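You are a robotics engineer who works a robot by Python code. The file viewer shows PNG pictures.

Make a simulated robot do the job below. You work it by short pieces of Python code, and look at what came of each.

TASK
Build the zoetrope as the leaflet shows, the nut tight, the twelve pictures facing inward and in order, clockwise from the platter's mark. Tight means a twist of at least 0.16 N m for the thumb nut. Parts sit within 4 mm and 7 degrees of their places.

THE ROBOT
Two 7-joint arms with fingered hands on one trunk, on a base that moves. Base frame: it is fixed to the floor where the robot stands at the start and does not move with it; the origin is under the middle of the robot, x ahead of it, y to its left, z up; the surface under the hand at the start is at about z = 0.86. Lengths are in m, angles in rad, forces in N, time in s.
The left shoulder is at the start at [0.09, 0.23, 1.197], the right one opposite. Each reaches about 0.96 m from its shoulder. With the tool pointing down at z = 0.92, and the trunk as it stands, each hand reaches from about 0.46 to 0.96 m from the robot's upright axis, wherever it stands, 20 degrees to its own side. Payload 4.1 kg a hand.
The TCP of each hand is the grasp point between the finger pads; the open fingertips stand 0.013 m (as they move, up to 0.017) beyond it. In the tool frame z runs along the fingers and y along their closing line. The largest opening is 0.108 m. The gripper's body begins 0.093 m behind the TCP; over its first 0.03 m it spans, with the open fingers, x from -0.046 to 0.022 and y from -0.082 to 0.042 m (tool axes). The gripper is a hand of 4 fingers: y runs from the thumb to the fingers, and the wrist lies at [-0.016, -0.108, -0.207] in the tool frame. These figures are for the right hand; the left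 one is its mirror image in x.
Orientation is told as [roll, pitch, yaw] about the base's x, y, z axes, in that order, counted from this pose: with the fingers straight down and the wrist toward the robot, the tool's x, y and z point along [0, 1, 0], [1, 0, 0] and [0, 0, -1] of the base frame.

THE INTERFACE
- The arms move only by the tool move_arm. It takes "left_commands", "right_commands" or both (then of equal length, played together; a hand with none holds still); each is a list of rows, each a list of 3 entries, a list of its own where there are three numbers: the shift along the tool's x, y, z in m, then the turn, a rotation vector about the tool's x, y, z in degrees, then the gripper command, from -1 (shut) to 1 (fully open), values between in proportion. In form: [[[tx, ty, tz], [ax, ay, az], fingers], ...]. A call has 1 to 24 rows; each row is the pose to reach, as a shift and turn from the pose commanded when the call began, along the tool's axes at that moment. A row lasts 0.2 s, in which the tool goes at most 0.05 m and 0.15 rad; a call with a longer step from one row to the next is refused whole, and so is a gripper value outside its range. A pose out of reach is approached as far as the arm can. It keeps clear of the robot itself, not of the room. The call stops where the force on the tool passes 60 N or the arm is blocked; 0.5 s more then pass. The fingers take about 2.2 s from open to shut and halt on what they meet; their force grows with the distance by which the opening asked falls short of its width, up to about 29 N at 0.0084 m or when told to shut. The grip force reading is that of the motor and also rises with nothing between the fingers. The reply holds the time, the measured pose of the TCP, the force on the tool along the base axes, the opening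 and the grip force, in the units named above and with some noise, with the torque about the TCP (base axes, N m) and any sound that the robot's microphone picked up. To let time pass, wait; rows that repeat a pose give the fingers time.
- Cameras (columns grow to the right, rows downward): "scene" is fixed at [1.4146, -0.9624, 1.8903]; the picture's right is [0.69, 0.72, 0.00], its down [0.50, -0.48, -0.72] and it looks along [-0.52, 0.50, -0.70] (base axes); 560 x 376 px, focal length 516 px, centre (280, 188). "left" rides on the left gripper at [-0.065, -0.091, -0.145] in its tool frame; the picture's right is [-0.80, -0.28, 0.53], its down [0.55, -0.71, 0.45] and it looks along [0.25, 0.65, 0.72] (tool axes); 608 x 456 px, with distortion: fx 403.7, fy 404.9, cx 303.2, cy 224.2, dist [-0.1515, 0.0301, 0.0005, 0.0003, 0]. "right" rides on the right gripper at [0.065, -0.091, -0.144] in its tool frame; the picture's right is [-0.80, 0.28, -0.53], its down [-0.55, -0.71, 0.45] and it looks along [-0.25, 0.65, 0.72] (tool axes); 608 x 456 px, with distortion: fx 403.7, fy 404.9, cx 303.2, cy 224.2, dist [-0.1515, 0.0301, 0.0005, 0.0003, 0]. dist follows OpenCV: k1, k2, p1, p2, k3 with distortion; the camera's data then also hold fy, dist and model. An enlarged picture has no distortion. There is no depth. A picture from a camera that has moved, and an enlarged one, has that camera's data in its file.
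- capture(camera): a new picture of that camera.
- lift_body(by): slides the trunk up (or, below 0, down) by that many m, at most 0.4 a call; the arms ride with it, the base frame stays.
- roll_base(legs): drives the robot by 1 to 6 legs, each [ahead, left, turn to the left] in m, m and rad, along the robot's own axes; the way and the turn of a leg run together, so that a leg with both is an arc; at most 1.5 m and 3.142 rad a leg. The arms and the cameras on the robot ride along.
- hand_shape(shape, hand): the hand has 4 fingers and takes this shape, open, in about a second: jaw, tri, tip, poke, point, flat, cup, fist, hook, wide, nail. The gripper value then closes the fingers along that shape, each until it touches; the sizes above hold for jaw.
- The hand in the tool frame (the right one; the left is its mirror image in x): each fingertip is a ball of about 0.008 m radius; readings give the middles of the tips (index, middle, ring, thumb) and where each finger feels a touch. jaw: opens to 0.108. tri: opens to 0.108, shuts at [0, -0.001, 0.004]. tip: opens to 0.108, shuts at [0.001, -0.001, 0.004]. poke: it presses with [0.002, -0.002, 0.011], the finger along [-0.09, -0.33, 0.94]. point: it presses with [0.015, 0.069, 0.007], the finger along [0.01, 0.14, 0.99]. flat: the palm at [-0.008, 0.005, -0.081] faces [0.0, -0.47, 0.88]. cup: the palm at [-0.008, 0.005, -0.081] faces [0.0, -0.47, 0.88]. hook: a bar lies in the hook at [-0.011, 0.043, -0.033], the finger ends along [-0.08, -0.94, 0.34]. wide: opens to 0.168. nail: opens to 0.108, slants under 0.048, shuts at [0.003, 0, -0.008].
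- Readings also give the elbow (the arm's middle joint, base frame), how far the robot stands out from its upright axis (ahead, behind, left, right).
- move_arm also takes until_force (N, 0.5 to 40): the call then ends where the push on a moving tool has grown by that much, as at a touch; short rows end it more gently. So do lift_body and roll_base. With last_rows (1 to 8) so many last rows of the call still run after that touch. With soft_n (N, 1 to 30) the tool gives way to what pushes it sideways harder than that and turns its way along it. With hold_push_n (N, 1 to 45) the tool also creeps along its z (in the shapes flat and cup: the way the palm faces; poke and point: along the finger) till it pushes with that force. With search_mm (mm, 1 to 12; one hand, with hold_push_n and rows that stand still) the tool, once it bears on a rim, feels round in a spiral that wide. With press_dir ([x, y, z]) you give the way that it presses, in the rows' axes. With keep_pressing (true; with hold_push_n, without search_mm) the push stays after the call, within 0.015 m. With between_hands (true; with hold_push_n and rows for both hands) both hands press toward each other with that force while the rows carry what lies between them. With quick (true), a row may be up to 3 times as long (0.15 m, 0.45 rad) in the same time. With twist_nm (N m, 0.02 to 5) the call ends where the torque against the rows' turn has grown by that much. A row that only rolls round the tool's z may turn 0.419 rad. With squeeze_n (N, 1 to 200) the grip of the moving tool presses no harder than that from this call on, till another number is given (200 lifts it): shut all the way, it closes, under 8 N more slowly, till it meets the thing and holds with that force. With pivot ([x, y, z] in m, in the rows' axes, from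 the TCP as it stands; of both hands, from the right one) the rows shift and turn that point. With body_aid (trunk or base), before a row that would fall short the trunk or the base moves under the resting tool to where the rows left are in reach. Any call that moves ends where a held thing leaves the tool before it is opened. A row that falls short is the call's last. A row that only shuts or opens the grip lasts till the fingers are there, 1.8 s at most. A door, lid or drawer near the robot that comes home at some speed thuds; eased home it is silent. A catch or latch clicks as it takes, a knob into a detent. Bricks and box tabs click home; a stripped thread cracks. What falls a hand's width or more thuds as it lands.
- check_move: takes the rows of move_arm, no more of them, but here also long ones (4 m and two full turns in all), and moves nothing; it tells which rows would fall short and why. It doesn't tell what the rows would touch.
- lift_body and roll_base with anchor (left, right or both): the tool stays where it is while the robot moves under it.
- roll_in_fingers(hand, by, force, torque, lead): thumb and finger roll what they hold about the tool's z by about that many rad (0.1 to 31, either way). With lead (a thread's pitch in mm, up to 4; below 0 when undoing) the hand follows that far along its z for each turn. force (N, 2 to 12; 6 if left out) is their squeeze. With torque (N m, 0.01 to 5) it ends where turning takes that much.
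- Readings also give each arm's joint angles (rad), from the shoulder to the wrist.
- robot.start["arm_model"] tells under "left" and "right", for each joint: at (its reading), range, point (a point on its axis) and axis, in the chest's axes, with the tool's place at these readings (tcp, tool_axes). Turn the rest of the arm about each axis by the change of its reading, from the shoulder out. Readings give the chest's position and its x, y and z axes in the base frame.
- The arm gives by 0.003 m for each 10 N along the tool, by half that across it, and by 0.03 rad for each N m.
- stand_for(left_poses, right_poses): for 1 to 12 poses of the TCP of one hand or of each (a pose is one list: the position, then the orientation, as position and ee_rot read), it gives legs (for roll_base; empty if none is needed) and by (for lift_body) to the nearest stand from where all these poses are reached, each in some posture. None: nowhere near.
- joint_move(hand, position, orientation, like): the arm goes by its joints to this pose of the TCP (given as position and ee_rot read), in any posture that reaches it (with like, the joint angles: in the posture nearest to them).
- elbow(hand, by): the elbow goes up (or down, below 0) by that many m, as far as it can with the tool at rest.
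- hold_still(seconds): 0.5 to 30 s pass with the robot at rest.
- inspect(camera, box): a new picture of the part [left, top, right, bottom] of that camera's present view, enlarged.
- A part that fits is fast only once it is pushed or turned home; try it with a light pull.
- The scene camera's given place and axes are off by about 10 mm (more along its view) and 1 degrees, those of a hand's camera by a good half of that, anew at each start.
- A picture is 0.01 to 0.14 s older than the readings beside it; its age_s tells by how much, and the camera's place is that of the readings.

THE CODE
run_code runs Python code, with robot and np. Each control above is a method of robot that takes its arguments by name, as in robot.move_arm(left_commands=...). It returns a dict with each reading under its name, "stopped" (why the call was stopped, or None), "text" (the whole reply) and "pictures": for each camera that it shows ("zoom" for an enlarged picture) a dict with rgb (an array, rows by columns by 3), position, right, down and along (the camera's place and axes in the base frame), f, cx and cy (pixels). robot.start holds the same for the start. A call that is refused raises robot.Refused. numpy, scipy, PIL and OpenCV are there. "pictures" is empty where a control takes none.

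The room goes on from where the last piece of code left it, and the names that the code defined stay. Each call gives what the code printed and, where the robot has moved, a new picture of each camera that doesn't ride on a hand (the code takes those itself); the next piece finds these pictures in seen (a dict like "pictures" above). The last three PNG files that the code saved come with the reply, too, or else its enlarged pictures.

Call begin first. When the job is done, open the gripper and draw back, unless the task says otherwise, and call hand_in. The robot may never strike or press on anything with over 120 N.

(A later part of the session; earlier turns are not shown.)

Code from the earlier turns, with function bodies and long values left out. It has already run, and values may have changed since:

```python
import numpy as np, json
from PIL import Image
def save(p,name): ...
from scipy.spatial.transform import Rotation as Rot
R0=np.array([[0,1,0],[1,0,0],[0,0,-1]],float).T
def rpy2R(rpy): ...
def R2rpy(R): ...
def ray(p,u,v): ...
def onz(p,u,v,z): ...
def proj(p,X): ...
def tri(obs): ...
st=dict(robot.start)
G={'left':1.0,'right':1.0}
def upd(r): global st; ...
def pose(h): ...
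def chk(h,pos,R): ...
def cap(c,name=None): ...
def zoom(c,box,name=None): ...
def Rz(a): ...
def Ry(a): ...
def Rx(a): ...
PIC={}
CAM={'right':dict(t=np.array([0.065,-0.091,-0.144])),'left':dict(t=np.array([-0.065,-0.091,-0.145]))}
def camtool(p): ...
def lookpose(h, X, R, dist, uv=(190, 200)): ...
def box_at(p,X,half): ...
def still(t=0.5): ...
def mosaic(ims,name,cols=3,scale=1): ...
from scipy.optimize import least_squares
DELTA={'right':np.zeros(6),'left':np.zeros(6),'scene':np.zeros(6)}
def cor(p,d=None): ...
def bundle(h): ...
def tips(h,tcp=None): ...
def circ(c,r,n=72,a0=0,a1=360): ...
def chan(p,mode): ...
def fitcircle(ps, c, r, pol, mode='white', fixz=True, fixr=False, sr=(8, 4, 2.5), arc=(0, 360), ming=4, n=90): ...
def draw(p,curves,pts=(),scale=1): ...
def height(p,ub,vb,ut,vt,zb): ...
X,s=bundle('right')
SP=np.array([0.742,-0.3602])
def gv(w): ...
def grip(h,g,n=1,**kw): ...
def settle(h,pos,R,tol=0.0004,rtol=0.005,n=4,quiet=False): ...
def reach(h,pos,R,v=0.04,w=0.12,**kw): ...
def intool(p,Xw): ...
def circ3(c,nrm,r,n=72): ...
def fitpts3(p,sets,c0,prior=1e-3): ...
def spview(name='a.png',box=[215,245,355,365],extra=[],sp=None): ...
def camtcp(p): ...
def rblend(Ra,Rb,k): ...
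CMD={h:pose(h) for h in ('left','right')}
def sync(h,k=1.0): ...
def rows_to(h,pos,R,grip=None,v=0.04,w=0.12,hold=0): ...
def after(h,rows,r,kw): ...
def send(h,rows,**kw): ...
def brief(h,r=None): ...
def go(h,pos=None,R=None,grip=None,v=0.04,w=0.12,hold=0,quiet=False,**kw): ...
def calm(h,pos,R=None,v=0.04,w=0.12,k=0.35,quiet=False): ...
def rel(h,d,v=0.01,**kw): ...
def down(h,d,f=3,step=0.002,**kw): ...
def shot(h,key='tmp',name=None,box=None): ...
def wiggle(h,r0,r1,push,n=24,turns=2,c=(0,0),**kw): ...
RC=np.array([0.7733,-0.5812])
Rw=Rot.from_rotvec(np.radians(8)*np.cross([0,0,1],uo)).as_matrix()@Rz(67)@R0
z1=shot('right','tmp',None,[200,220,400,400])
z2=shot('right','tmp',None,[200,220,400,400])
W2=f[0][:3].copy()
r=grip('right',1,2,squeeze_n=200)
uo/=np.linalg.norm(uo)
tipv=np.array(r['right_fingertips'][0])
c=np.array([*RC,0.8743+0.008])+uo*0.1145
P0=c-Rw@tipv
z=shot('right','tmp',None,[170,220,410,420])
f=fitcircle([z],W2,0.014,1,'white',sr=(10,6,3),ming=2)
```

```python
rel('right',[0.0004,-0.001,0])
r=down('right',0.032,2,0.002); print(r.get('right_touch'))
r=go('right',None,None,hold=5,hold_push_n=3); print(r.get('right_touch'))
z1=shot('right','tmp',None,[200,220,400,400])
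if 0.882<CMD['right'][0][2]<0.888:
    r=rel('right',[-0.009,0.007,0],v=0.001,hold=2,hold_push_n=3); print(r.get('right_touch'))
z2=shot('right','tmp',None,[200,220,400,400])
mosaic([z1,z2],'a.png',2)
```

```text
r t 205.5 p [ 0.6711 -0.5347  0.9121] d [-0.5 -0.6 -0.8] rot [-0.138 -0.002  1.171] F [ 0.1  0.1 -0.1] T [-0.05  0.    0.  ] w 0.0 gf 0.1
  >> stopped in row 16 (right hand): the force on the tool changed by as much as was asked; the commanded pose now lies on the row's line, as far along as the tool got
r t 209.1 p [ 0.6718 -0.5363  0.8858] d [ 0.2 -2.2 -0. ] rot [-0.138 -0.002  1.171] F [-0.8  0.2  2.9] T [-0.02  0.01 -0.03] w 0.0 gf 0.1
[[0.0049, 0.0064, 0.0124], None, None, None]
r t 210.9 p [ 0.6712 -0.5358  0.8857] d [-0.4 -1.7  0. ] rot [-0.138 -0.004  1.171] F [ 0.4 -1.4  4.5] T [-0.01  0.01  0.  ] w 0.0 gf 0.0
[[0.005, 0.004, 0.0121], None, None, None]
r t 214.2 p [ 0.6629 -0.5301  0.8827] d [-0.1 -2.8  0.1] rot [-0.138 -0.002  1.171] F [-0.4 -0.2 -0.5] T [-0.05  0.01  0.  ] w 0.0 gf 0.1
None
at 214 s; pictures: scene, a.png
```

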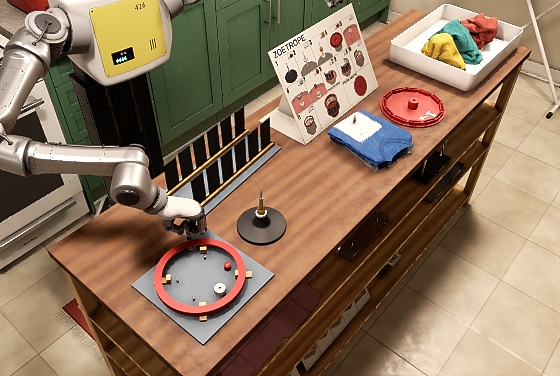

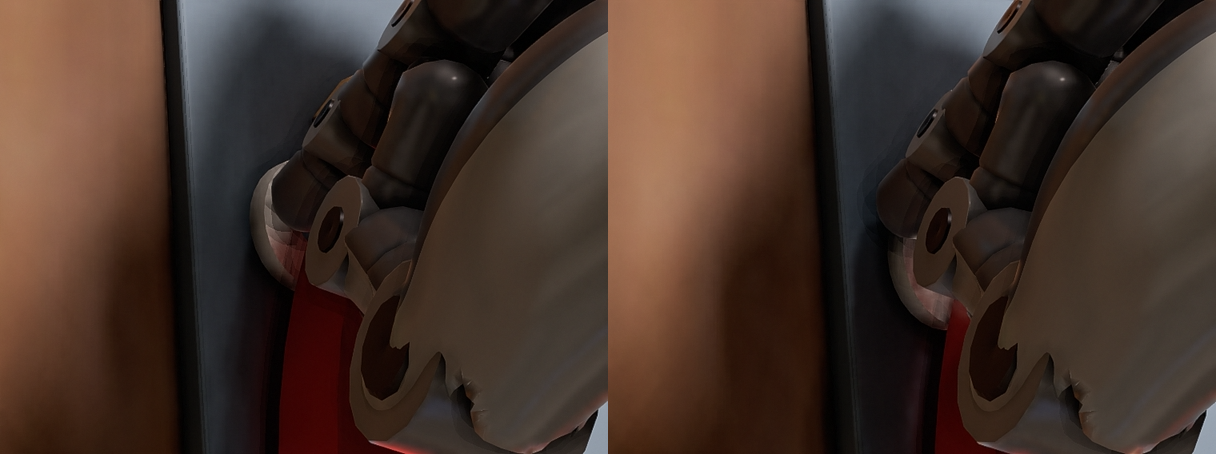

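```python
rel('right',[0,0,0.06],v=0.015,hold=2); still()
z=shot('right','tmp',None,[150,220,390,420])
f=fitcircle([z],W2,0.014,1,'white',sr=(20,10,3),ming=2); print(f); W2=f[0][:3].copy()
uo=np.array([*(W2[:2]-RC),0]); print(np.linalg.norm(uo)); uo/=np.linalg.norm(uo)
Rw=Rot.from_rotvec(np.radians(22)*np.cross([0,0,1],uo)).as_matrix()@Rz(65)@Ry(-9)@R0; print(Rw)
calm('right',[0.645,-0.59,0.96],Rw)
r=upd(robot.hand_shape(shape='point',hand='right')); G['right']=1
r=grip('right',1,2); print(r['right_fingertips'])
tipv=np.array(r['right_fingertips'][0])
c=np.array([*RC,0.8743+0.008])+uo*0.1145; P0=c-Rw@tipv; print(c,P0)
calm('right',P0+[0,0,0.028],Rw,v=0.01)
z=shot('right','tmp',None,[200,100,440,300])
f=fitcircle([z],W2,0.014,1,'white',sr=(10,6,3),ming=2); print(f)
Image.fromarray(draw(z,[circ(W2,0.014),circ([*RC,0.8924],0.106,200)],[tips('right')[0],c-[0,0,0.008]],2)).save('a.png')
zoom('scene',[130,190,230,280],'b.png')
```

```text
r t 215.9 p [ 0.6628 -0.5311  0.9417] d [-0.2 -3.8 -0.9] rot [-0.138 -0.002  1.171] F [-0.7  0.2  0.3] T [ 0.05  0.   -0.03] w 0.0 gf 0.1
(array([ 0.6764, -0.5366,  0.8743,  0.014 ]), (51, 0.045))
0.10664905162682342
[[-0.8402  0.3639  0.4021]
 [ 0.3922  0.9198 -0.013 ]
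 [-0.3746  0.1468 -0.9155]]
r t 218.4 p [ 0.6447 -0.5909  0.9604] d [-0.3 -0.9  0.4] rot [-0.387 -0.144  1.194] F [-0.2  1.3 -0.4] T [0.   0.01 0.02] w 0.0 gf 0.0
[[0.0144, 0.0645, 0.0031], [-0.0113, -0.0076, -0.0614], [-0.0263, -0.0104, -0.0678], [0.011, 0.034, -0.029]]
[ 0.6693 -0.5333  0.8823] [ 0.6567 -0.5982  0.8811]
r t 222.7 p [ 0.6552 -0.6006  0.91  ] d [-1.5 -2.4  0.9] rot [-0.387 -0.144  1.194] F [-0.2 -0.2 -0.5] T [ 0.03  0.01 -0.01] w 0.0 gf 0.0
(array([ 0.6756, -0.5378,  0.8743,  0.0141]), (56, 0.053))
at 223 s; pictures: scene, a.png, b.png
```

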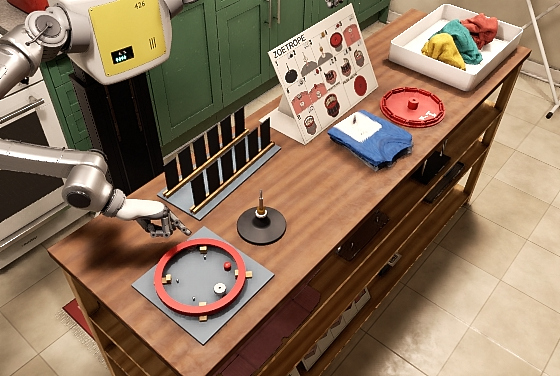

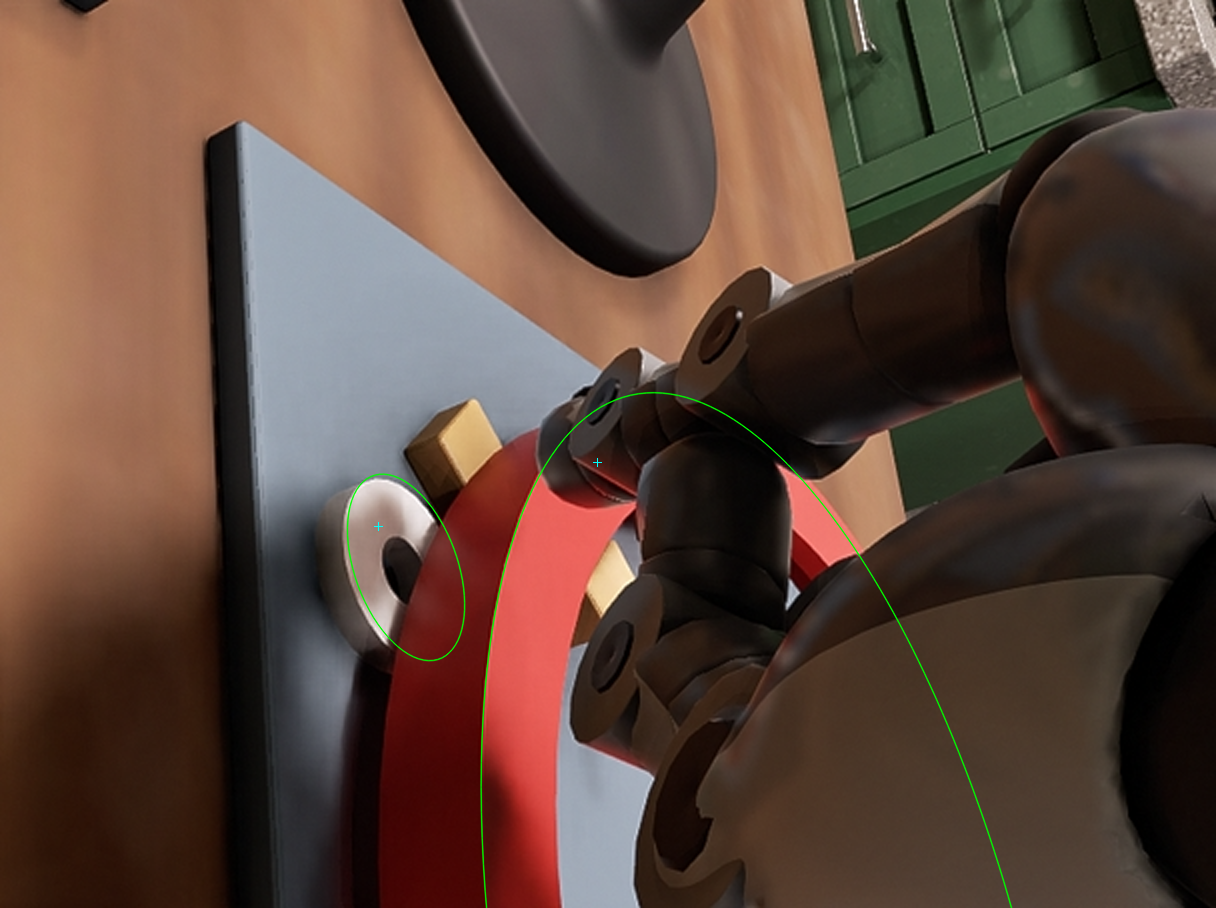

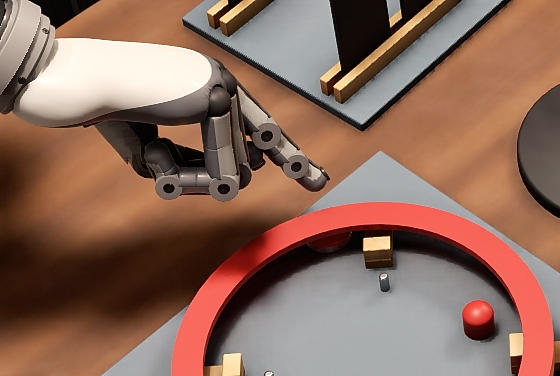

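```python
def dn(h): return list(map(float,CMD[h][1].T@np.array([0,0,-1.])))
def after(h,rows,r,kw):
    P,R=CMD[h]; G[h]=rows[-1][2]
    P2=P+R@np.array(rows[-1][0],float); R2=R@Rot.from_rotvec(np.radians(rows[-1][1])).as_matrix()
    Pm,Rm=pose(h)
    if r['stopped'] and 'as much as was asked' in r['stopped'] and np.linalg.norm(P2-P)>1e-4 and np.linalg.norm(rows[-1][1])<1e-3:
        u=(P2-P)/np.linalg.norm(P2-P); CMD[h]=(P+u*((Pm-P)@u),R)
    elif 'hold_push_n' in kw and 'search_mm' not in kw and 'pivot' not in kw and not r['stopped']:
        u=R@np.array(kw['press_dir']) if 'press_dir' in kw else R2[:,2]; CMD[h]=(P2+u*((Pm-P2)@u),R2)
    elif r['stopped'] or any(k in kw for k in ('search_mm','soft_n','pivot')) or 'short' in r['text']:
        CMD[h]=(Pm,Rm)
    else: CMD[h]=(P2,R2)
rel('right',[0.001,0.0005,0])
r=down('right',0.032,2,0.002); print(r.get('right_touch'),r['right_fingertips'][0],tips('right')[0])
r=go('right',None,None,hold=4,hold_push_n=3,press_dir=dn('right')); print(r.get('right_touch'),tips('right')[0])
z1=shot('right','tmp',None,[230,120,430,290])
if 0.879<tips('right')[0][2]<0.885:
    r=rel('right',[-0.009,0.007,0],v=0.001,hold=2,hold_push_n=3,press_dir=dn('right')); print(r.get('right_touch'),tips('right')[0])
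z2=shot('right','tmp',None,[230,120,430,290])
mosaic([z1,z2],'a.png',2)
```

```text
r t 223.1 p [ 0.6556 -0.6006  0.9098] d [-1.6 -2.   0.4] rot [-0.387 -0.144  1.194] F [-0.6  1.   0. ] T [0.   0.05 0.  ] w 0.0 gf 0.0
r t 226.9 p [ 0.6571 -0.6001  0.877 ] d [-0.1 -1.5 -0.4] rot [-0.387 -0.146  1.194] F [ 0.5 -1.  -0.3] T [-0.06  0.01 -0.02] w 0.0 gf 0.1
None [0.0149, 0.0672, 0.0003] [ 0.6692 -0.5324  0.8809]
r t 228.4 p [ 0.6567 -0.6011  0.8733] d [-0.5 -2.5 -0. ] rot [-0.386 -0.148  1.194] F [-0.1 -1.1  2.3] T [ 0.17 -0.03 -0.01] w 0.1038 gf 0.1
[[0.0177, 0.0687, 0.0049], None, None, None] [ 0.6686 -0.5314  0.8791]
r t 231.4 p [ 0.6492 -0.5925  0.8732] d [ 1.  -0.9 -0. ] rot [-0.388 -0.15   1.194] F [ 0.5 -0.2  2.9] T [ 0.19 -0.06 -0.07] w 0.1038 gf 0.1
[[0.0167, 0.0673, 0.0053], None, None, None] [ 0.6616 -0.5257  0.8773]
at 232 s; pictures: scene, a.png
```

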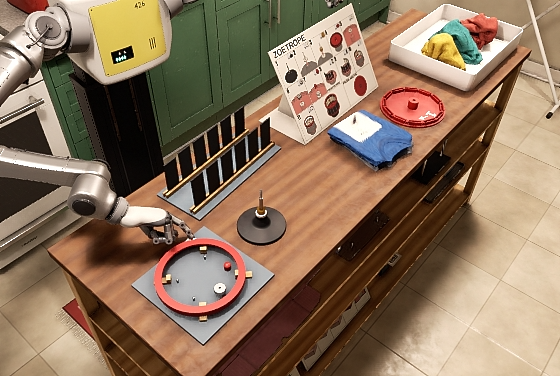

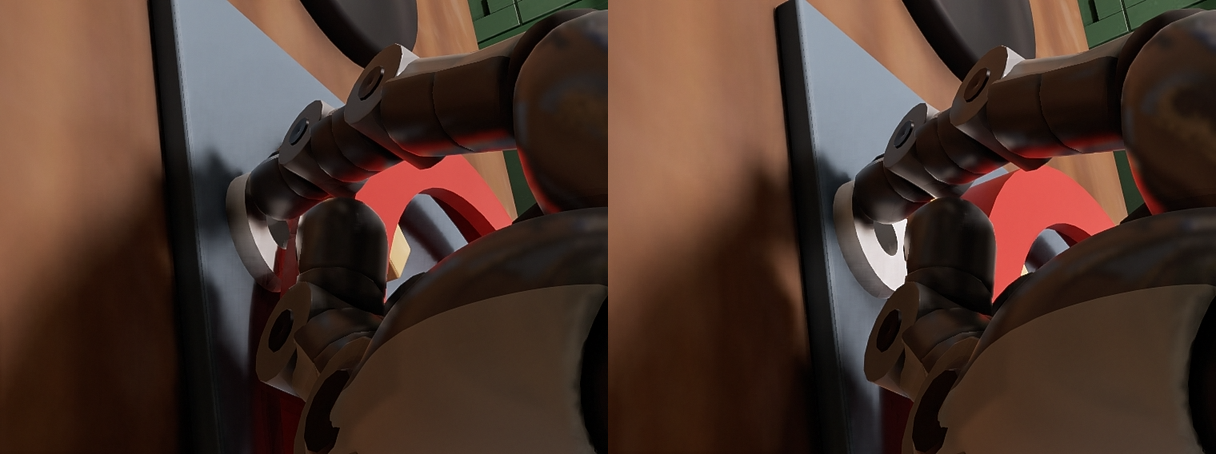

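```python
r=rel('right',[-0.007,0.013,0],v=0.001,hold=2,hold_push_n=3,press_dir=dn('right')); print(r.get('right_touch'),tips('right')[0])
rel('right',[0,0,0.05],v=0.01,hold=2); still()
z=shot('right','tmp',None,[170,100,410,300])
f=fitcircle([z],W2+[-0.015,0.02,0],0.014,1,'white',sr=(20,10,3),ming=2); print(f,np.linalg.norm(f[0][:2]-RC))
Image.fromarray(draw(z,[circ(f[0][:3],0.014),circ([*RC,0.8924],0.106,200)],[],2)).save('a.png')
```

```text
r t 235.3 p [ 0.6401 -0.5796  0.874 ] d [-1.1 -1.  -0. ] rot [-0.386 -0.15   1.194] F [ 0.2 -1.5  3.4] T [ 0.2  -0.06 -0.02] w 0.1038 gf 0.1
[[0.0164, 0.0675, 0.0054], None, None, None] [ 0.6524 -0.511   0.8792]
r t 237.1 p [ 0.6404 -0.5801  0.9226] d [-0.8 -1.5 -1.4] rot [-0.388 -0.146  1.194] F [ 0.2 -0.1  0.3] T [-0.01 -0.02  0.02] w 0.1038 gf 0.0
(array([ 0.6594, -0.518 ,  0.8743,  0.014 ]), (89, 0.095)) 0.1302446846476977
at 238 s; pictures: scene, a.png
```

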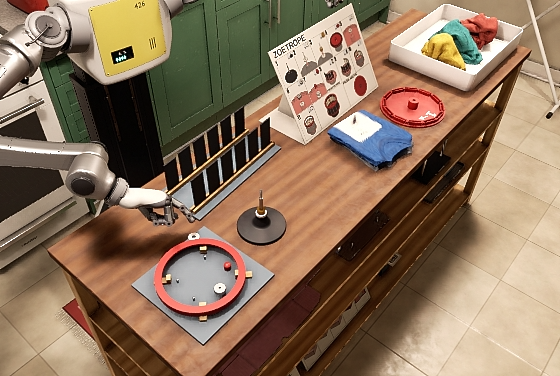

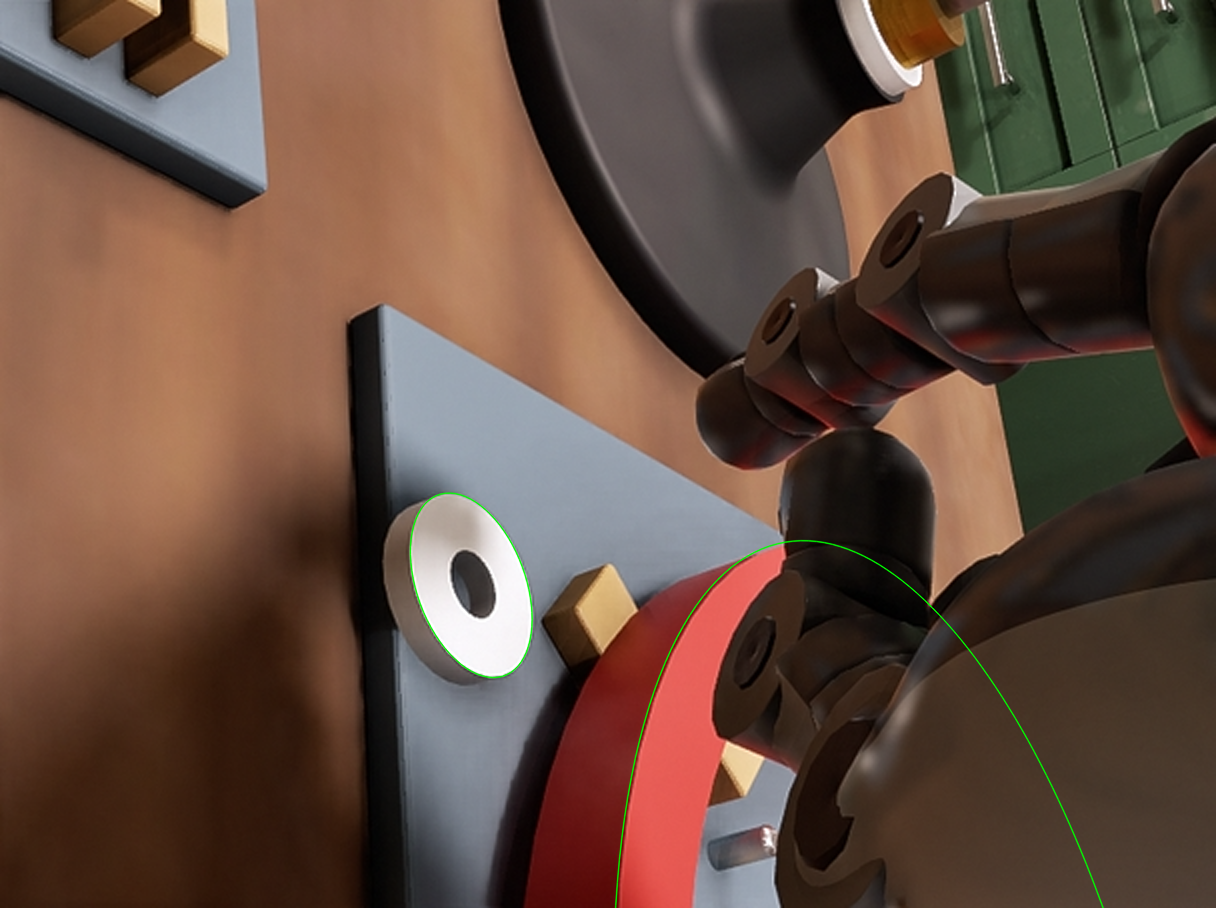

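```python
W2=f[0][:3].copy()
go('right',[0.64,-0.62,1.05],Rz(40)@R0)
r=upd(robot.hand_shape(shape='jaw',hand='right')); G['right']=1
calm('right',[0.55,-0.78,1.12],Rz(10)@R0)
sync('left')
p=shot('left'); CAM['left']['t'],CAM['left']['R']=camtool(p); print(CAM['left'])
B0=np.array([*SP,0.95])
lv=[(Rz(-20)@R0,0.32,(420,200)),(Rz(-65)@R0,0.32,(420,180)),(Rz(-90)@R0,0.32,(420,180)),(Rz(-45)@Ry(25)@R0,0.30,(400,200)),(Rz(10)@Ry(10)@R0,0.34,(420,200)),(Rz(-45)@R0,0.30,(470,290))]
for R,d,uv in lv:
    P=lookpose('left',B0,R,d,uv); print(P,chk('left',P,R)['text'][:260].split('\n')[0])
```

```text
r t 239.2 p [ 0.6397 -0.6204  1.0479] d [-0.3 -0.4 -2.1] rot [0.    0.002 0.694] F [ 0.8  0.7 -0.9] T [-0.01  0.    0.01] w 0.1038 gf 0.1
r t 243.2 p [ 0.5485 -0.7818  1.115 ] d [-1.5 -1.8 -5. ] rot [ 0.001 -0.004  0.177] F [-0.3  0.5 -0.2] T [-0.05  0.04  0.02] w 0.1061 gf 0.0
{'t': array([-0.0647, -0.0921, -0.1442]), 'R': array([[-0.7967,  0.5499,  0.251 ],
       [-0.2821, -0.7056,  0.6501],
       [ 0.5346,  0.447 ,  0.7171]])}
[ 0.6758 -0.2632  1.0651] every row is in reach
[ 0.7671 -0.2323  1.0574] left hand would fall short: row 2, 3 (row 2: joint 7 at its end (1 is at the shoulder); short by 0.058 m and 0.157 rad; another posture of the arm reaches the last pose; with body_aid the robot looks for a place from which the rows are in reach)
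[ 0.8188 -0.2549  1.0574] left hand would fall short: row 2, 3 (row 2: joint 7 at its end (1 is at the shoulder); short by 0.14 m and 0.471 rad; no clear posture reaches the last pose from here; it does with the base 0.1 m ahead and 0.0 to the left; it does with the tool turned by [0.0
[ 0.7527 -0.2906  1.0733] left hand would fall short: row 3 (row 3: joint 7 at its end (1 is at the shoulder); short by 0.122 m and 0.244 rad; another posture of the arm reaches the last pose; with body_aid the robot looks for a place from which the rows are in reach)
[ 0.6487 -0.3069  1.0979] every row is in reach
[ 0.7694 -0.3005  1.0829] left hand would fall short: row 3 (row 3: joint 7 at its end (1 is at the shoulder); short by 0.082 m and 0.14 rad; another posture of the arm reaches the last pose; with body_aid the robot looks for a place from which the rows are in reach)
at 243 s; pictures: scene
```

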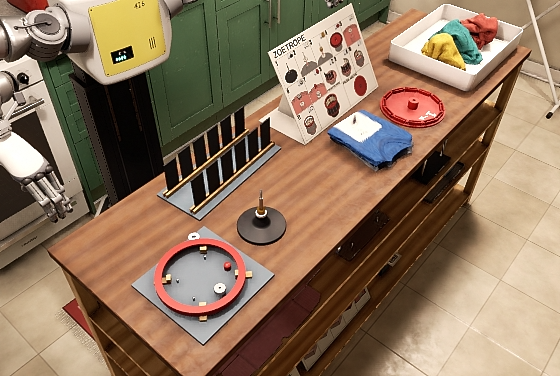

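```python
AM=robot.start['arm_model']
def fk(h,q,r=None):
    r=r or st; m=AM[h]; Rr=np.eye(3); t=np.zeros(3); pts=[]
    for i in range(7):
        p=Rr@np.array(m['point'][i])+t; a=Rr@np.array(m['axis'][i]); pts.append(p)
        Ri=Rot.from_rotvec(a/np.linalg.norm(a)*(q[i]-m['at'][i])).as_matrix(); t=Ri@(t-p)+p; Rr=Ri@Rr
    C=np.array(r['chest axes']).T; c=np.array(r['chest position'])
    return np.array(pts)@C.T+c, C@(Rr@np.array(m['tcp'])+t)+c, C@Rr@np.array(m['tool_axes']).T
for h in ('left','right'):
    J,P,R=fk(h,st[h+'_joint angles']); print(h,st[h+'_joint angles'],P-pose(h)[0],R2rpy(R)); print(J)
za=zoom('scene',[130,180,300,345],'a.png'); zb=zoom('scene',[255,0,455,150],'b.png')
```

```text
left [1.778, 1.464, -1.073, 1.649, -1.517, 1.567, -2.517] [ 0.0083  0.0169 -0.0105] [-0.0113  0.0075 -0.0019]
[[ 0.0578 -0.1173  1.1832]
 [ 0.0791 -0.0512  1.2077]
 [ 0.1235  0.0471  1.2471]
 [ 0.2486  0.2604  1.3553]
 [ 0.3314  0.2248  1.4187]
 [ 0.4472  0.0414  1.5059]
 [ 0.48    0.0408  1.4618]]
right [0.937, 1.819, -0.826, 2.047, 1.604, -0.944, 0.435] [ 0.007   0.0141 -0.0014] [-0.0117  0.0046  0.1759]
[[ 0.0569 -0.4486  1.1872]
 [ 0.0741 -0.5195  1.1966]
 [ 0.0783 -0.6298  1.2285]
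 [ 0.1193 -0.885   1.3063]
 [ 0.226  -0.8581  1.3119]
 [ 0.4523 -0.8     1.3212]
 [ 0.4848 -0.7947  1.2771]]
at 243 s; pictures: a.png, b.png
```

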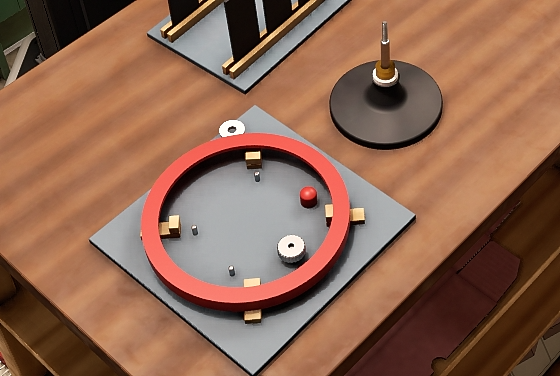

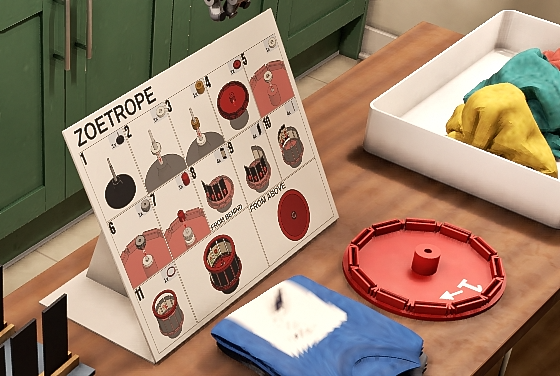

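```python
SOBS=[(za,(384.5,22),[*SP,0.9952]),(za,(232,128),W2),(za,(291,245),X['nut']),(za,(257,174),X['peg1']),(za,(231.5,268),X['peg2']),(za,(194,227.5),X['peg3']),(za,(254,105),[0.6448,-0.4747,0.869]),(za,(89,240),[0.6754,-0.7096,0.869])]
def fitscene():
    def res(d):
        out=[]
        for p,uv,Xw in SOBS: out+=list((proj(cor(p,d),np.array(Xw))[0]-uv)/p['f']*1300)
        return np.array(out+list(d[:3]/np.array([0.01,0.01,0.02])*0.7)+list(d[3:]/0.015*0.7))
    s=least_squares(res,np.zeros(6),x_scale=0.001); DELTA['scene']=s.x; print(s.x,s.fun.round(1))
fitscene()
q=cor(zb); ZT=0.863
A=onz(q,156,362,ZT); B=onz(q,339,217,ZT); print('leaf bottom',A,B)
u=(B-A)/np.linalg.norm(B-A)
def onplane(q,uu,vv,P0,n):
    o,d=ray(q,uu,vv); return o+d*((P0-o)@n)/(d@n)
print('leaf top',onplane(q,62,131,A,u),onplane(q,271,9,B,u))
print('platter hub top',onz(q,427,251,0.90),'disc',onz(q,424,274,0.872))
print('tub',onz(q,362,148,ZT),onz(q,372,100,0.95))
q=cor(seen['scene']); print('table',[onz(q,*uv,ZT) for uv in [(49,250),(414,10),(531,50)]])
print('cloth',[onz(q,*uv,0.88) for uv in [(328,130),(360,110),(413,138),(380,168)]])
```

```text
[ 0.0088  0.0001  0.0152 -0.0091  0.0066 -0.0078] [ 0.4 -0.4 -1.3  1.3  0.4  0.7 -0.6 -0.6 -0.   0.2 -0.2 -0.7  0.4 -0.1  0.9 -0.3  0.6  0.   0.5 -0.4  0.3 -0.4]
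leaf bottom [ 0.5892 -0.0407  0.863 ] [0.5425 0.3738 0.863 ]
leaf top [ 0.44   -0.0575  1.1218] [0.3952 0.3572 1.1203]
platter hub top [0.7026 0.348  0.9   ] disc [0.7108 0.3391 0.872 ]
tub [0.4496 0.5451 0.863 ] [0.4593 0.5341 0.95  ]
table [array([ 0.4406, -0.8005,  0.863 ]), array([0.2747, 0.9536, 0.863 ]), array([0.7866, 1.0098, 0.863 ])]
cloth [array([0.6018, 0.0454, 0.88  ]), array([0.6018, 0.1996, 0.88  ]), array([0.8065, 0.2078, 0.88  ]), array([0.8231, 0.0255, 0.88  ])]
at 243 s; pictures: none, as the robot has not moved
```

```python
print('cabinet foot',[onz(q,*uv,0.0) for uv in [(96,213),(160,170),(250,122),(385,22)]])
for qq in ([1.311,1.079,-1.169,1.71,1.093,-1.196,0.998],[1.311,1.079,-1.169,1.71,-1.093,1.196,-0.998],[1.311,1.079,-1.169,1.71,1.093,-1.196,-0.998],[1.311,1.079,-1.169,1.71,-1.093,-1.196,0.998],[1.311,1.079,-1.169,1.71,1.093,1.196,0.998]):
    J,P,R=fk('left',qq); print(P,R2rpy(R))
```

```text
cabinet foot [array([-0.4447, -0.4012,  0.    ]), array([-0.4918,  0.0059,  0.    ]), array([-0.4805,  0.6363,  0.    ]), array([-0.722 ,  2.2339,  0.    ])]
[ 0.7458 -0.0168  1.0426] [-0.0179  0.0092 -0.0035]
[ 0.5387 -0.229   1.0762] [-0.1794  1.2239  1.173 ]
[0.7775 0.0411 1.0649] [ 0.8278  0.7297 -1.4492]
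[ 0.6969 -0.0459  1.4263] [ 2.4193 -0.7248 -1.5191]
[ 0.5847 -0.1518  1.4167] [ 3.1007 -1.258   1.3815]
at 243 s; pictures: none, as the robot has not moved
```

```python
try:
    r=upd(robot.joint_move(hand='left',position=[0.68,-0.15,1.32],orientation=[0,0,-0.2],like=[1.5,1.2,-1.1,1.6,1.4,-1.4,0.7])); still(); sync('left'); brief('left'); print(r['left_joint angles'],r['left_elbow'],r['stopped'])
except robot.Refused as e: print(e)
for R,d,uv in lv:
    P=lookpose('left',B0,R,d,uv); print(P,chk('left',P,R)['text'][:160].split('\n')[0])
```

```text
l t 248.8 p [ 0.6809 -0.15    1.3208] d [0. 0. 0.] rot [ 0.002 -0.006 -0.201] F [ 0.  -0.2  0.4] T [-0.01  0.    0.01] w 0.1077 gf 0.2
[1.765, 0.956, -1.004, 1.59, 1.443, -1.566, 0.838] [0.4022, 0.1127, 1.3429] None
[ 0.6758 -0.2632  1.0651] every row is in reach
[ 0.7671 -0.2323  1.0574] every row is in reach
[ 0.8188 -0.2549  1.0574] left hand would fall short: row 3 (row 3: the arm is stretched; short by 0.024 m and 0.105 rad; no clear posture reaches the last pose from here; it does with t
[ 0.7527 -0.2906  1.0733] every row is in reach
[ 0.6487 -0.3069  1.0979] every row is in reach
[ 0.7694 -0.3005  1.0829] every row is in reach
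at 249 s; pictures: scene
```

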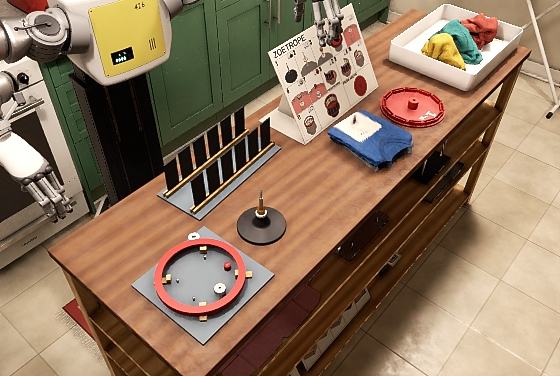

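```python
LA,LB,LC,LD=np.array([0.5892,-0.0407,0.863]),np.array([0.5425,0.3738,0.863]),np.array([0.44,-0.0575,1.122]),np.array([0.3952,0.3572,1.121])
LEAF=np.array([(LA*(1-a)+LB*a)*(1-b)+(LC*(1-a)+LD*a)*b for a in np.linspace(0,1,30) for b in np.linspace(0,1,20)])
def armpts(h):
    J,P,R=fk(h,st[h+'_joint angles']); J=J+(pose(h)[0]-P)*np.linspace(0,1,7)[:,None]
    ch=np.vstack([J[1:],pose(h)[0]]); return np.vstack([np.linspace(a,b,12) for a,b in zip(ch[:-1],ch[1:])])
def clear(h):
    A=armpts(h); d=np.linalg.norm(A[:,None]-LEAF[None],axis=2); i=d.min(1).argmin(); return round(d.min(),3),A[i]
r=upd(robot.lift_body(by=0.06)); still(); sync('left'); sync('right')
lk=[]
for i in [0,1,5,3,4]:
    R,d,uv=lv[i]; P=lookpose('left',B0,R,d,uv)
    if i==0:
        go('left',P+[0,0,0.12],R); print(clear('left'))
        if clear('left')[0]<0.15: break
    calm('left',P,R); print(clear('left'))
    p=shot('left',f'l{i}'); shot('left',f'l{i}z',None,box_at(p,B0,100)); lk.append(f'l{i}z')
    if clear('left')[0]<0.09: break
mosaic([PIC[k] for k in lk],'a.png',3)
```

```text
l t 252.3 p [ 0.6764 -0.2642  1.1843] d [ 0.6 -1.  -0.8] rot [ 0.002  0.003 -0.349] F [-0.7 -0.9 -1.2] T [0.   0.   0.01] w 0.1077 gf 0.1
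(np.float64(0.181), array([0.4054, 0.083 , 1.3019]))
l t 254.7 p [ 0.6727 -0.2631  1.0645] d [-3.1  0.1 -0.6] rot [ 0.     0.001 -0.349] F [-0.5 -0.5 -0.5] T [ 0.   -0.01 -0.01] w 0.1077 gf 0.0
(np.float64(0.112), array([0.4255, 0.101 , 1.2333]))
l t 258.0 p [ 0.768  -0.2339  1.0571] d [ 0.9 -1.6 -0.3] rot [-0.008  0.004 -1.133] F [0.5 0.2 0.5] T [ 0.01 -0.01  0.02] w 0.1077 gf 0.0
(np.float64(0.121), array([0.4217, 0.0453, 1.2428]))
l t 259.8 p [ 0.7674 -0.3021  1.0847] d [-2.  -1.6  1.8] rot [ 0.003 -0.007 -0.786] F [ 0.  -0.6 -0.9] T [-0.03  0.02  0.  ] w 0.1077 gf 0.0
(np.float64(0.141), array([0.4274, 0.0212, 1.2623]))
l t 262.4 p [ 0.7517 -0.2899  1.0733] d [-1.   0.7 -0. ] rot [ 0.004  0.436 -0.779] F [-0.6 -0.3 -1. ] T [0.01 0.02 0.  ] w 0.1077 gf 0.1
(np.float64(0.168), array([ 0.4331, -0.0955,  1.2853]))
l t 265.5 p [ 0.6482 -0.306   1.0995] d [-0.5  0.9  1.6] rot [0.003 0.178 0.17 ] F [-1.1  0.   0.7] T [0.02 0.02 0.  ] w 0.1077 gf 0.0
(np.float64(0.202), array([0.3985, 0.0146, 1.3205]))
at 265 s; pictures: scene, a.png
```

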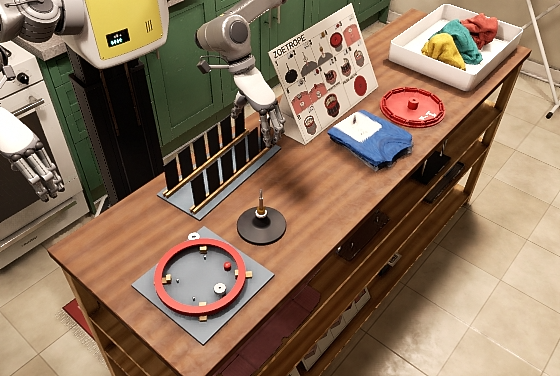

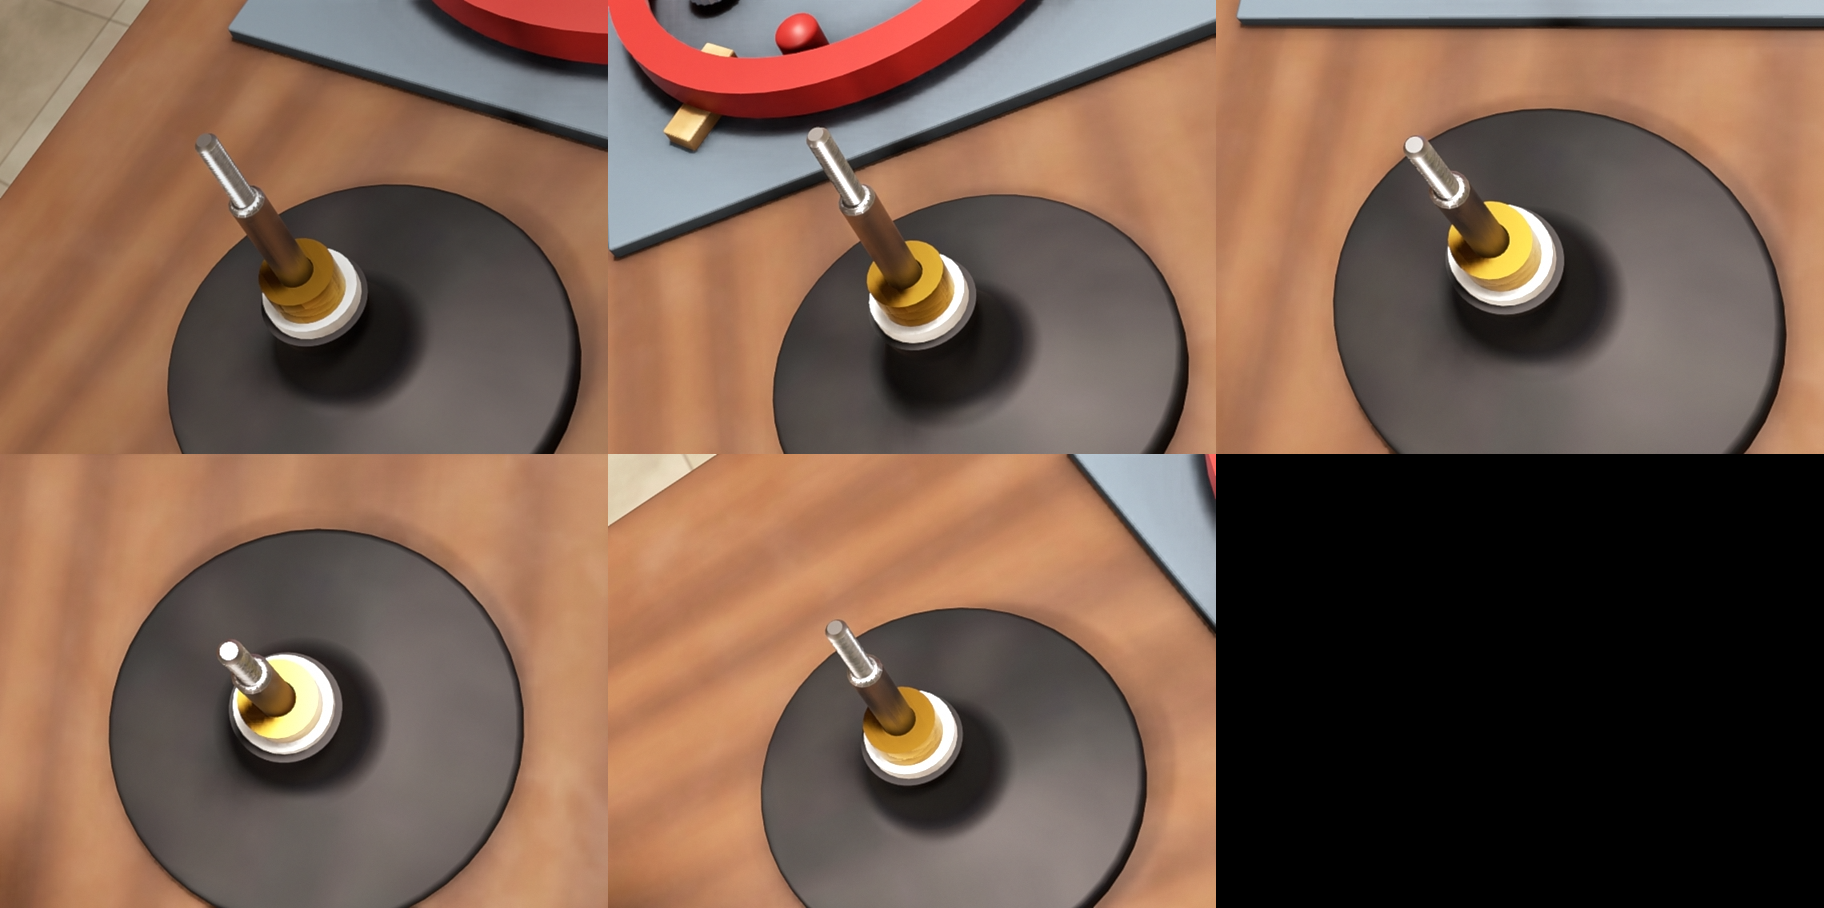

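```python
ts=[camtool(PIC[k]) for k in lk]
CAM['left']['t']=np.mean([t for t,_ in ts],0); CAM['left']['R']=Rot.from_matrix([r for _,r in ts]).mean().as_matrix()
raw=[[(205,141),(246,201)],[(816,134),(855,199)],[(1414,145),(1449,189)],[(229,651),(253,675)],[(835,627),(864,669)]]
LO=[]
for k,(key,pts) in enumerate(zip(lk,raw)):
    for zz,(u,v) in zip([0.9952,0.9662],pts): LO.append((key,(u-k%3*608,v-k//3*454),np.array([*SP,zz])))
def fitleft():
    def res(d):
        out=[]
        for k,uv,Xw in LO:
            q=cor(PIC[k],d); out+=list((proj(q,Xw)[0]-uv)/q['f']*np.linalg.norm(Xw-q['position'])*1000)
        return np.array(out+list(d[:3]/np.array([0.005,0.005,0.01])*0.7)+list(d[3:]/0.01*0.7))
    s=least_squares(res,np.zeros(6),x_scale=0.001); DELTA['left']=s.x; print(s.x,s.fun.round(1))
fitleft()
ims=[]
for k in lk:
    p=PIC[k[:-1]]; ims.append(draw(p,[circ(W2,0.014),circ([*RC,0.8924],0.106,200),circ([*SP,0.869],0.0647)],[X['nut']]+list(tips('left',p['tcp']))))
mosaic(ims,'a.png',3)
```

```text
[ 0.0062  0.0012 -0.0087  0.0006 -0.0058 -0.0123] [-0.2 -0.3  0.2 -0.  -0.6  1.2  0.1  1.2  0.3  0.1  0.4  0.4  0.9 -0.2  0.7 -0.4 -0.9 -1.2 -0.6 -0.9  0.9  0.2 -0.6  0.  -0.4 -0.9]
at 265 s; pictures: a.png
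```

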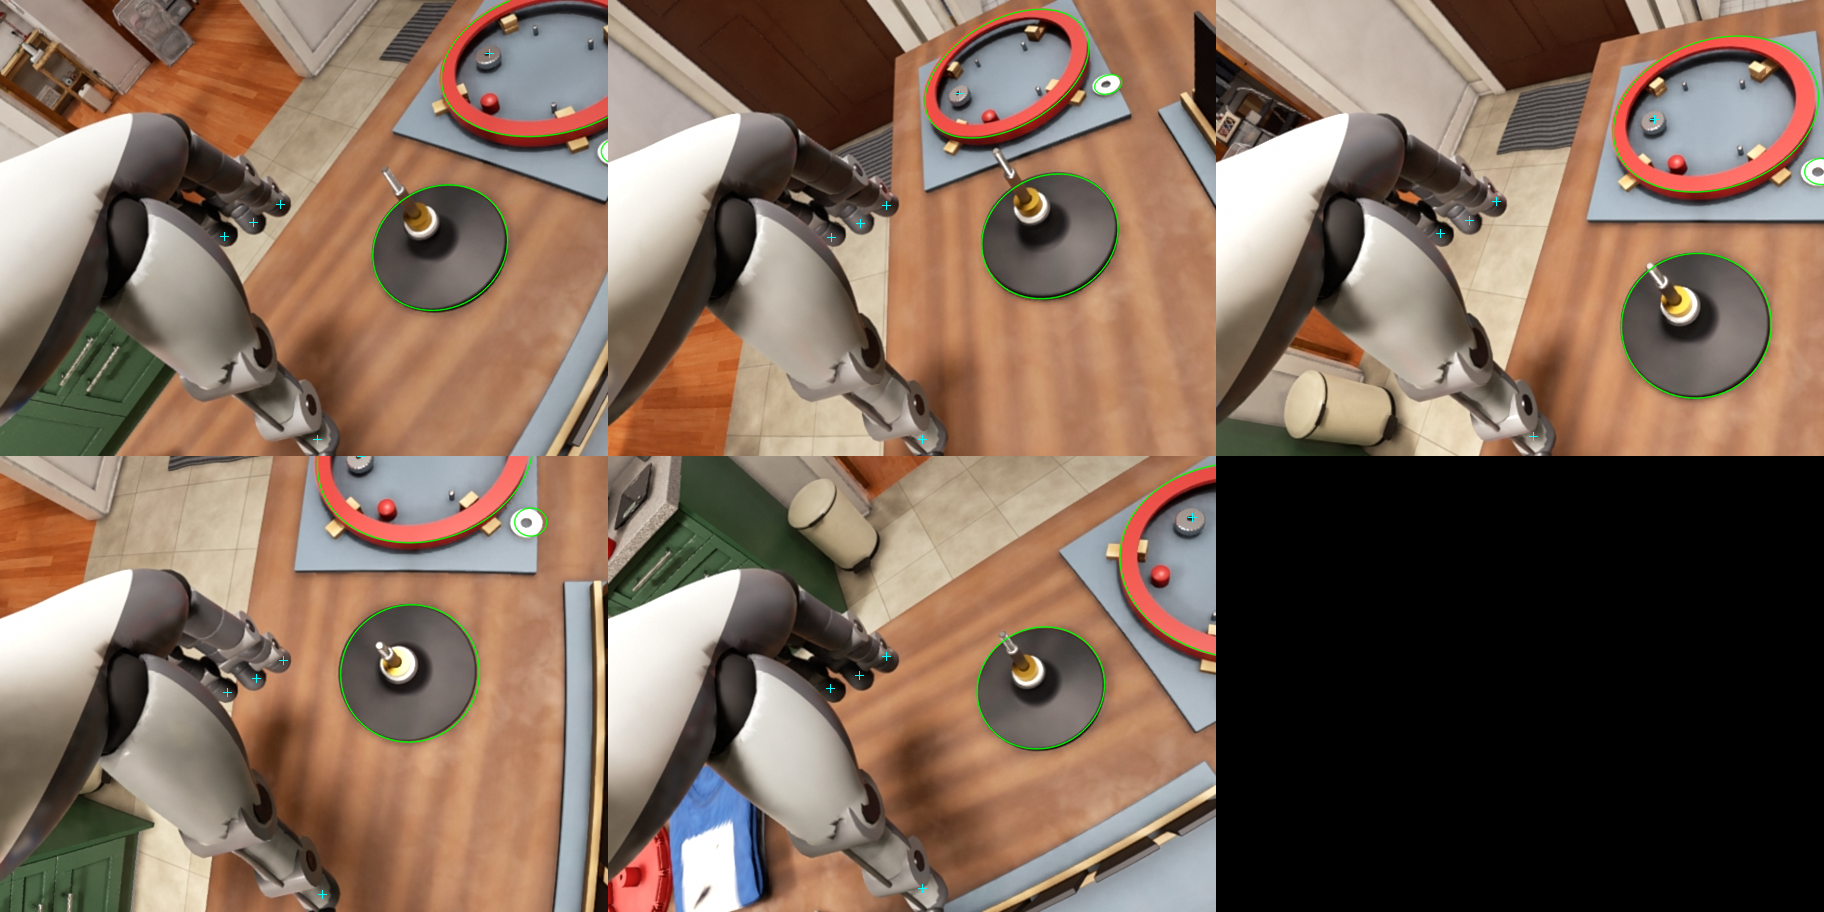

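```python
LO+=[('l1',(498,84),W2),('l5',(602,172),W2),('l3',(526,67),W2),('l0',(489,55),X['nut']),('l1',(351,93),X['nut']),('l5',(438,120),X['nut']),('l4',(582,63),X['nut'])]
fitleft()
go('left',[0.66,-0.2,1.25],Rz(-10)@R0)
calm('left',[0.68,-0.12,1.28],Rz(-25)@R0); print(clear('left'),st['left_elbow'])
def roll(legs,**kw):
    r=upd(robot.roll_base(legs=legs,**kw)); still(); sync('left'); sync('right'); print(r['stopped'],st['robot x, y, heading']); return r
roll([[-0.04,0.52,0.0]]); print(clear('left'),clear('right'),st['left_elbow']); brief('left')
p=shot('left','pl0','a.png')
```

```text
[ 0.0041  0.001  -0.0126 -0.0016 -0.0015 -0.0149] [-0.   0.   0.1  0.1 -0.4  1.6 -0.   1.5 -0.2 -0.5 -0.4 -0.5  1.2 -0.1  0.8 -0.4 -0.9 -1.  -0.9 -0.9  0.4  1.3  0.1 -0.4  2.8  0.2 -0.8 -0.8 -0.2
  0.8 -1.  -0.5 -0.3 -0.5  0.6  0.1 -0.9 -0.1 -0.1 -1. ]
l t 267.4 p [ 0.6572 -0.2005  1.2512] d [-2.8 -0.5  1.2] rot [-0.006  0.003 -0.169] F [-0.1  0.8 -0.2] T [-0.02  0.    0.01] w 0.1077 gf 0.0
l t 269.1 p [ 0.68   -0.1218  1.2816] d [ 0.  -1.8  1.6] rot [-0.002  0.004 -0.433] F [ 0.1 -0.3  0.8] T [0.05 0.02 0.01] w 0.1077 gf 0.1
(np.float64(0.267), array([0.319 , 0.1477, 1.3696])) [0.3718, 0.1662, 1.3836]
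None [-0.0355, 0.2293, -0.006]
(np.float64(0.298), array([0.6415, 0.4026, 1.2819])) (np.float64(0.22), array([ 0.5083, -0.2591,  1.1758])) [0.3279, 0.7002, 1.3838]
l t 273.3 p [0.6415 0.4026 1.2819] d [ 0. -0.  0.] rot [-0.002  0.002 -0.435] F [-0.1  0.  -0.5] T [-0.02 -0.01  0.  ] w 0.1077 gf 0.0
at 273 s; pictures: scene, a.png
```

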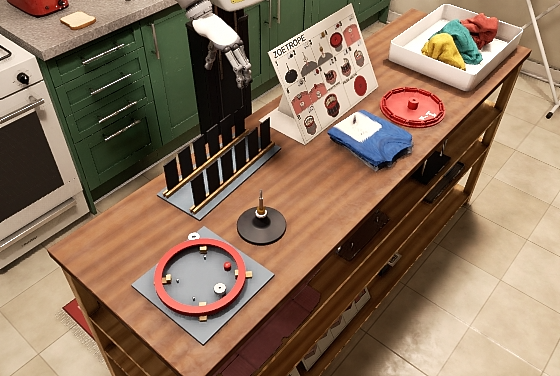

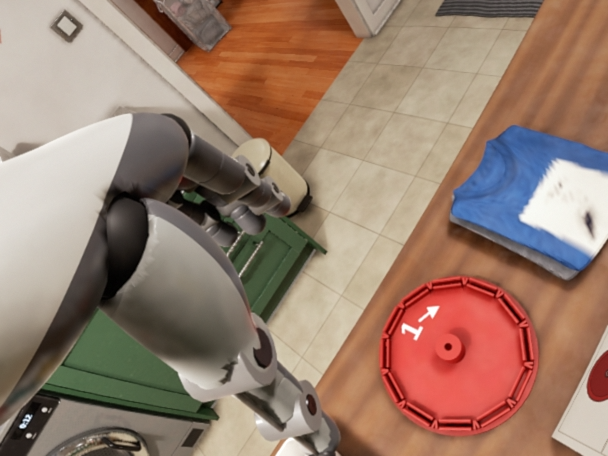

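```python
PL=onz(cor(p),449,347,0.90); print(PL)
pv=[(Rz(-45)@Ry(25)@R0,0.33,(440,220)),(Rz(-45)@R0,0.30,(450,220)),(Rz(-85)@R0,0.32,(450,220))]
pk=[]
for i,(R,d,uv) in enumerate(pv):
    P=lookpose('left',PL-[0,0,0.02],R,d,uv); t=chk('left',P,R)['text']; print(P,t[:100])
    if 'every row' not in t: continue
    calm('left',P,R); print(clear('left'))
    p=shot('left',f'p{i}'); shot('left',f'p{i}z',None,box_at(cor(p),PL-[0,0,0.02],185)); pk.append(f'p{i}z')
mosaic([PIC[k] for k in pk],'a.png',3)
```

```text
[0.6909 0.3652 0.9   ]
[0.7296 0.4305 1.0381] every row is in reach
left fingertips at the last pose, as now bent (base frame): [[0.761, 0.385, 1.
l t 276.4 p [0.731  0.4268 1.0353] d [ 1.4 -3.7 -2.8] rot [ 0.004  0.436 -0.779] F [ 0.3 -0.7  0.8] T [ 0.01 -0.01 -0.01] w 0.1077 gf 0.0
(np.float64(0.25), array([0.3433, 0.5477, 1.2745]))
[0.7005 0.4663 0.9917] every row is in reach
left fingertips at the last pose, as now bent (base frame): [[0.736, 0.417, 0.
l t 279.1 p [0.7012 0.4653 0.9911] d [ 0.7 -1.  -0.6] rot [ 0.004 -0.001 -0.782] F [ 0.1 -0.8  0. ] T [ 0.   -0.03  0.  ] w 0.1077 gf 0.0
(np.float64(0.222), array([0.7012, 0.4653, 0.9911]))
[0.7633 0.4469 1.0087] every row is in reach
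left fingertips at the last pose, as now bent (base frame): [[0.758, 0.385, 1.
  >> left hand out of reach, approached as far as the arm can: row 8 (row 8: the arm is stretched; short by 0.008 m and 0.0 rad)
l t 281.8 p [0.7564 0.4455 1.0083] d [1.  2.4 0.1] rot [ 0.018  0.002 -1.473] F [ 0.3 -0.2 -0.3] T [ 0.   -0.02 -0.03] w 0.1078 gf 0.0
(np.float64(0.196), array([0.3784, 0.5034, 1.25  ]))
at 282 s; pictures: scene, a.png
```

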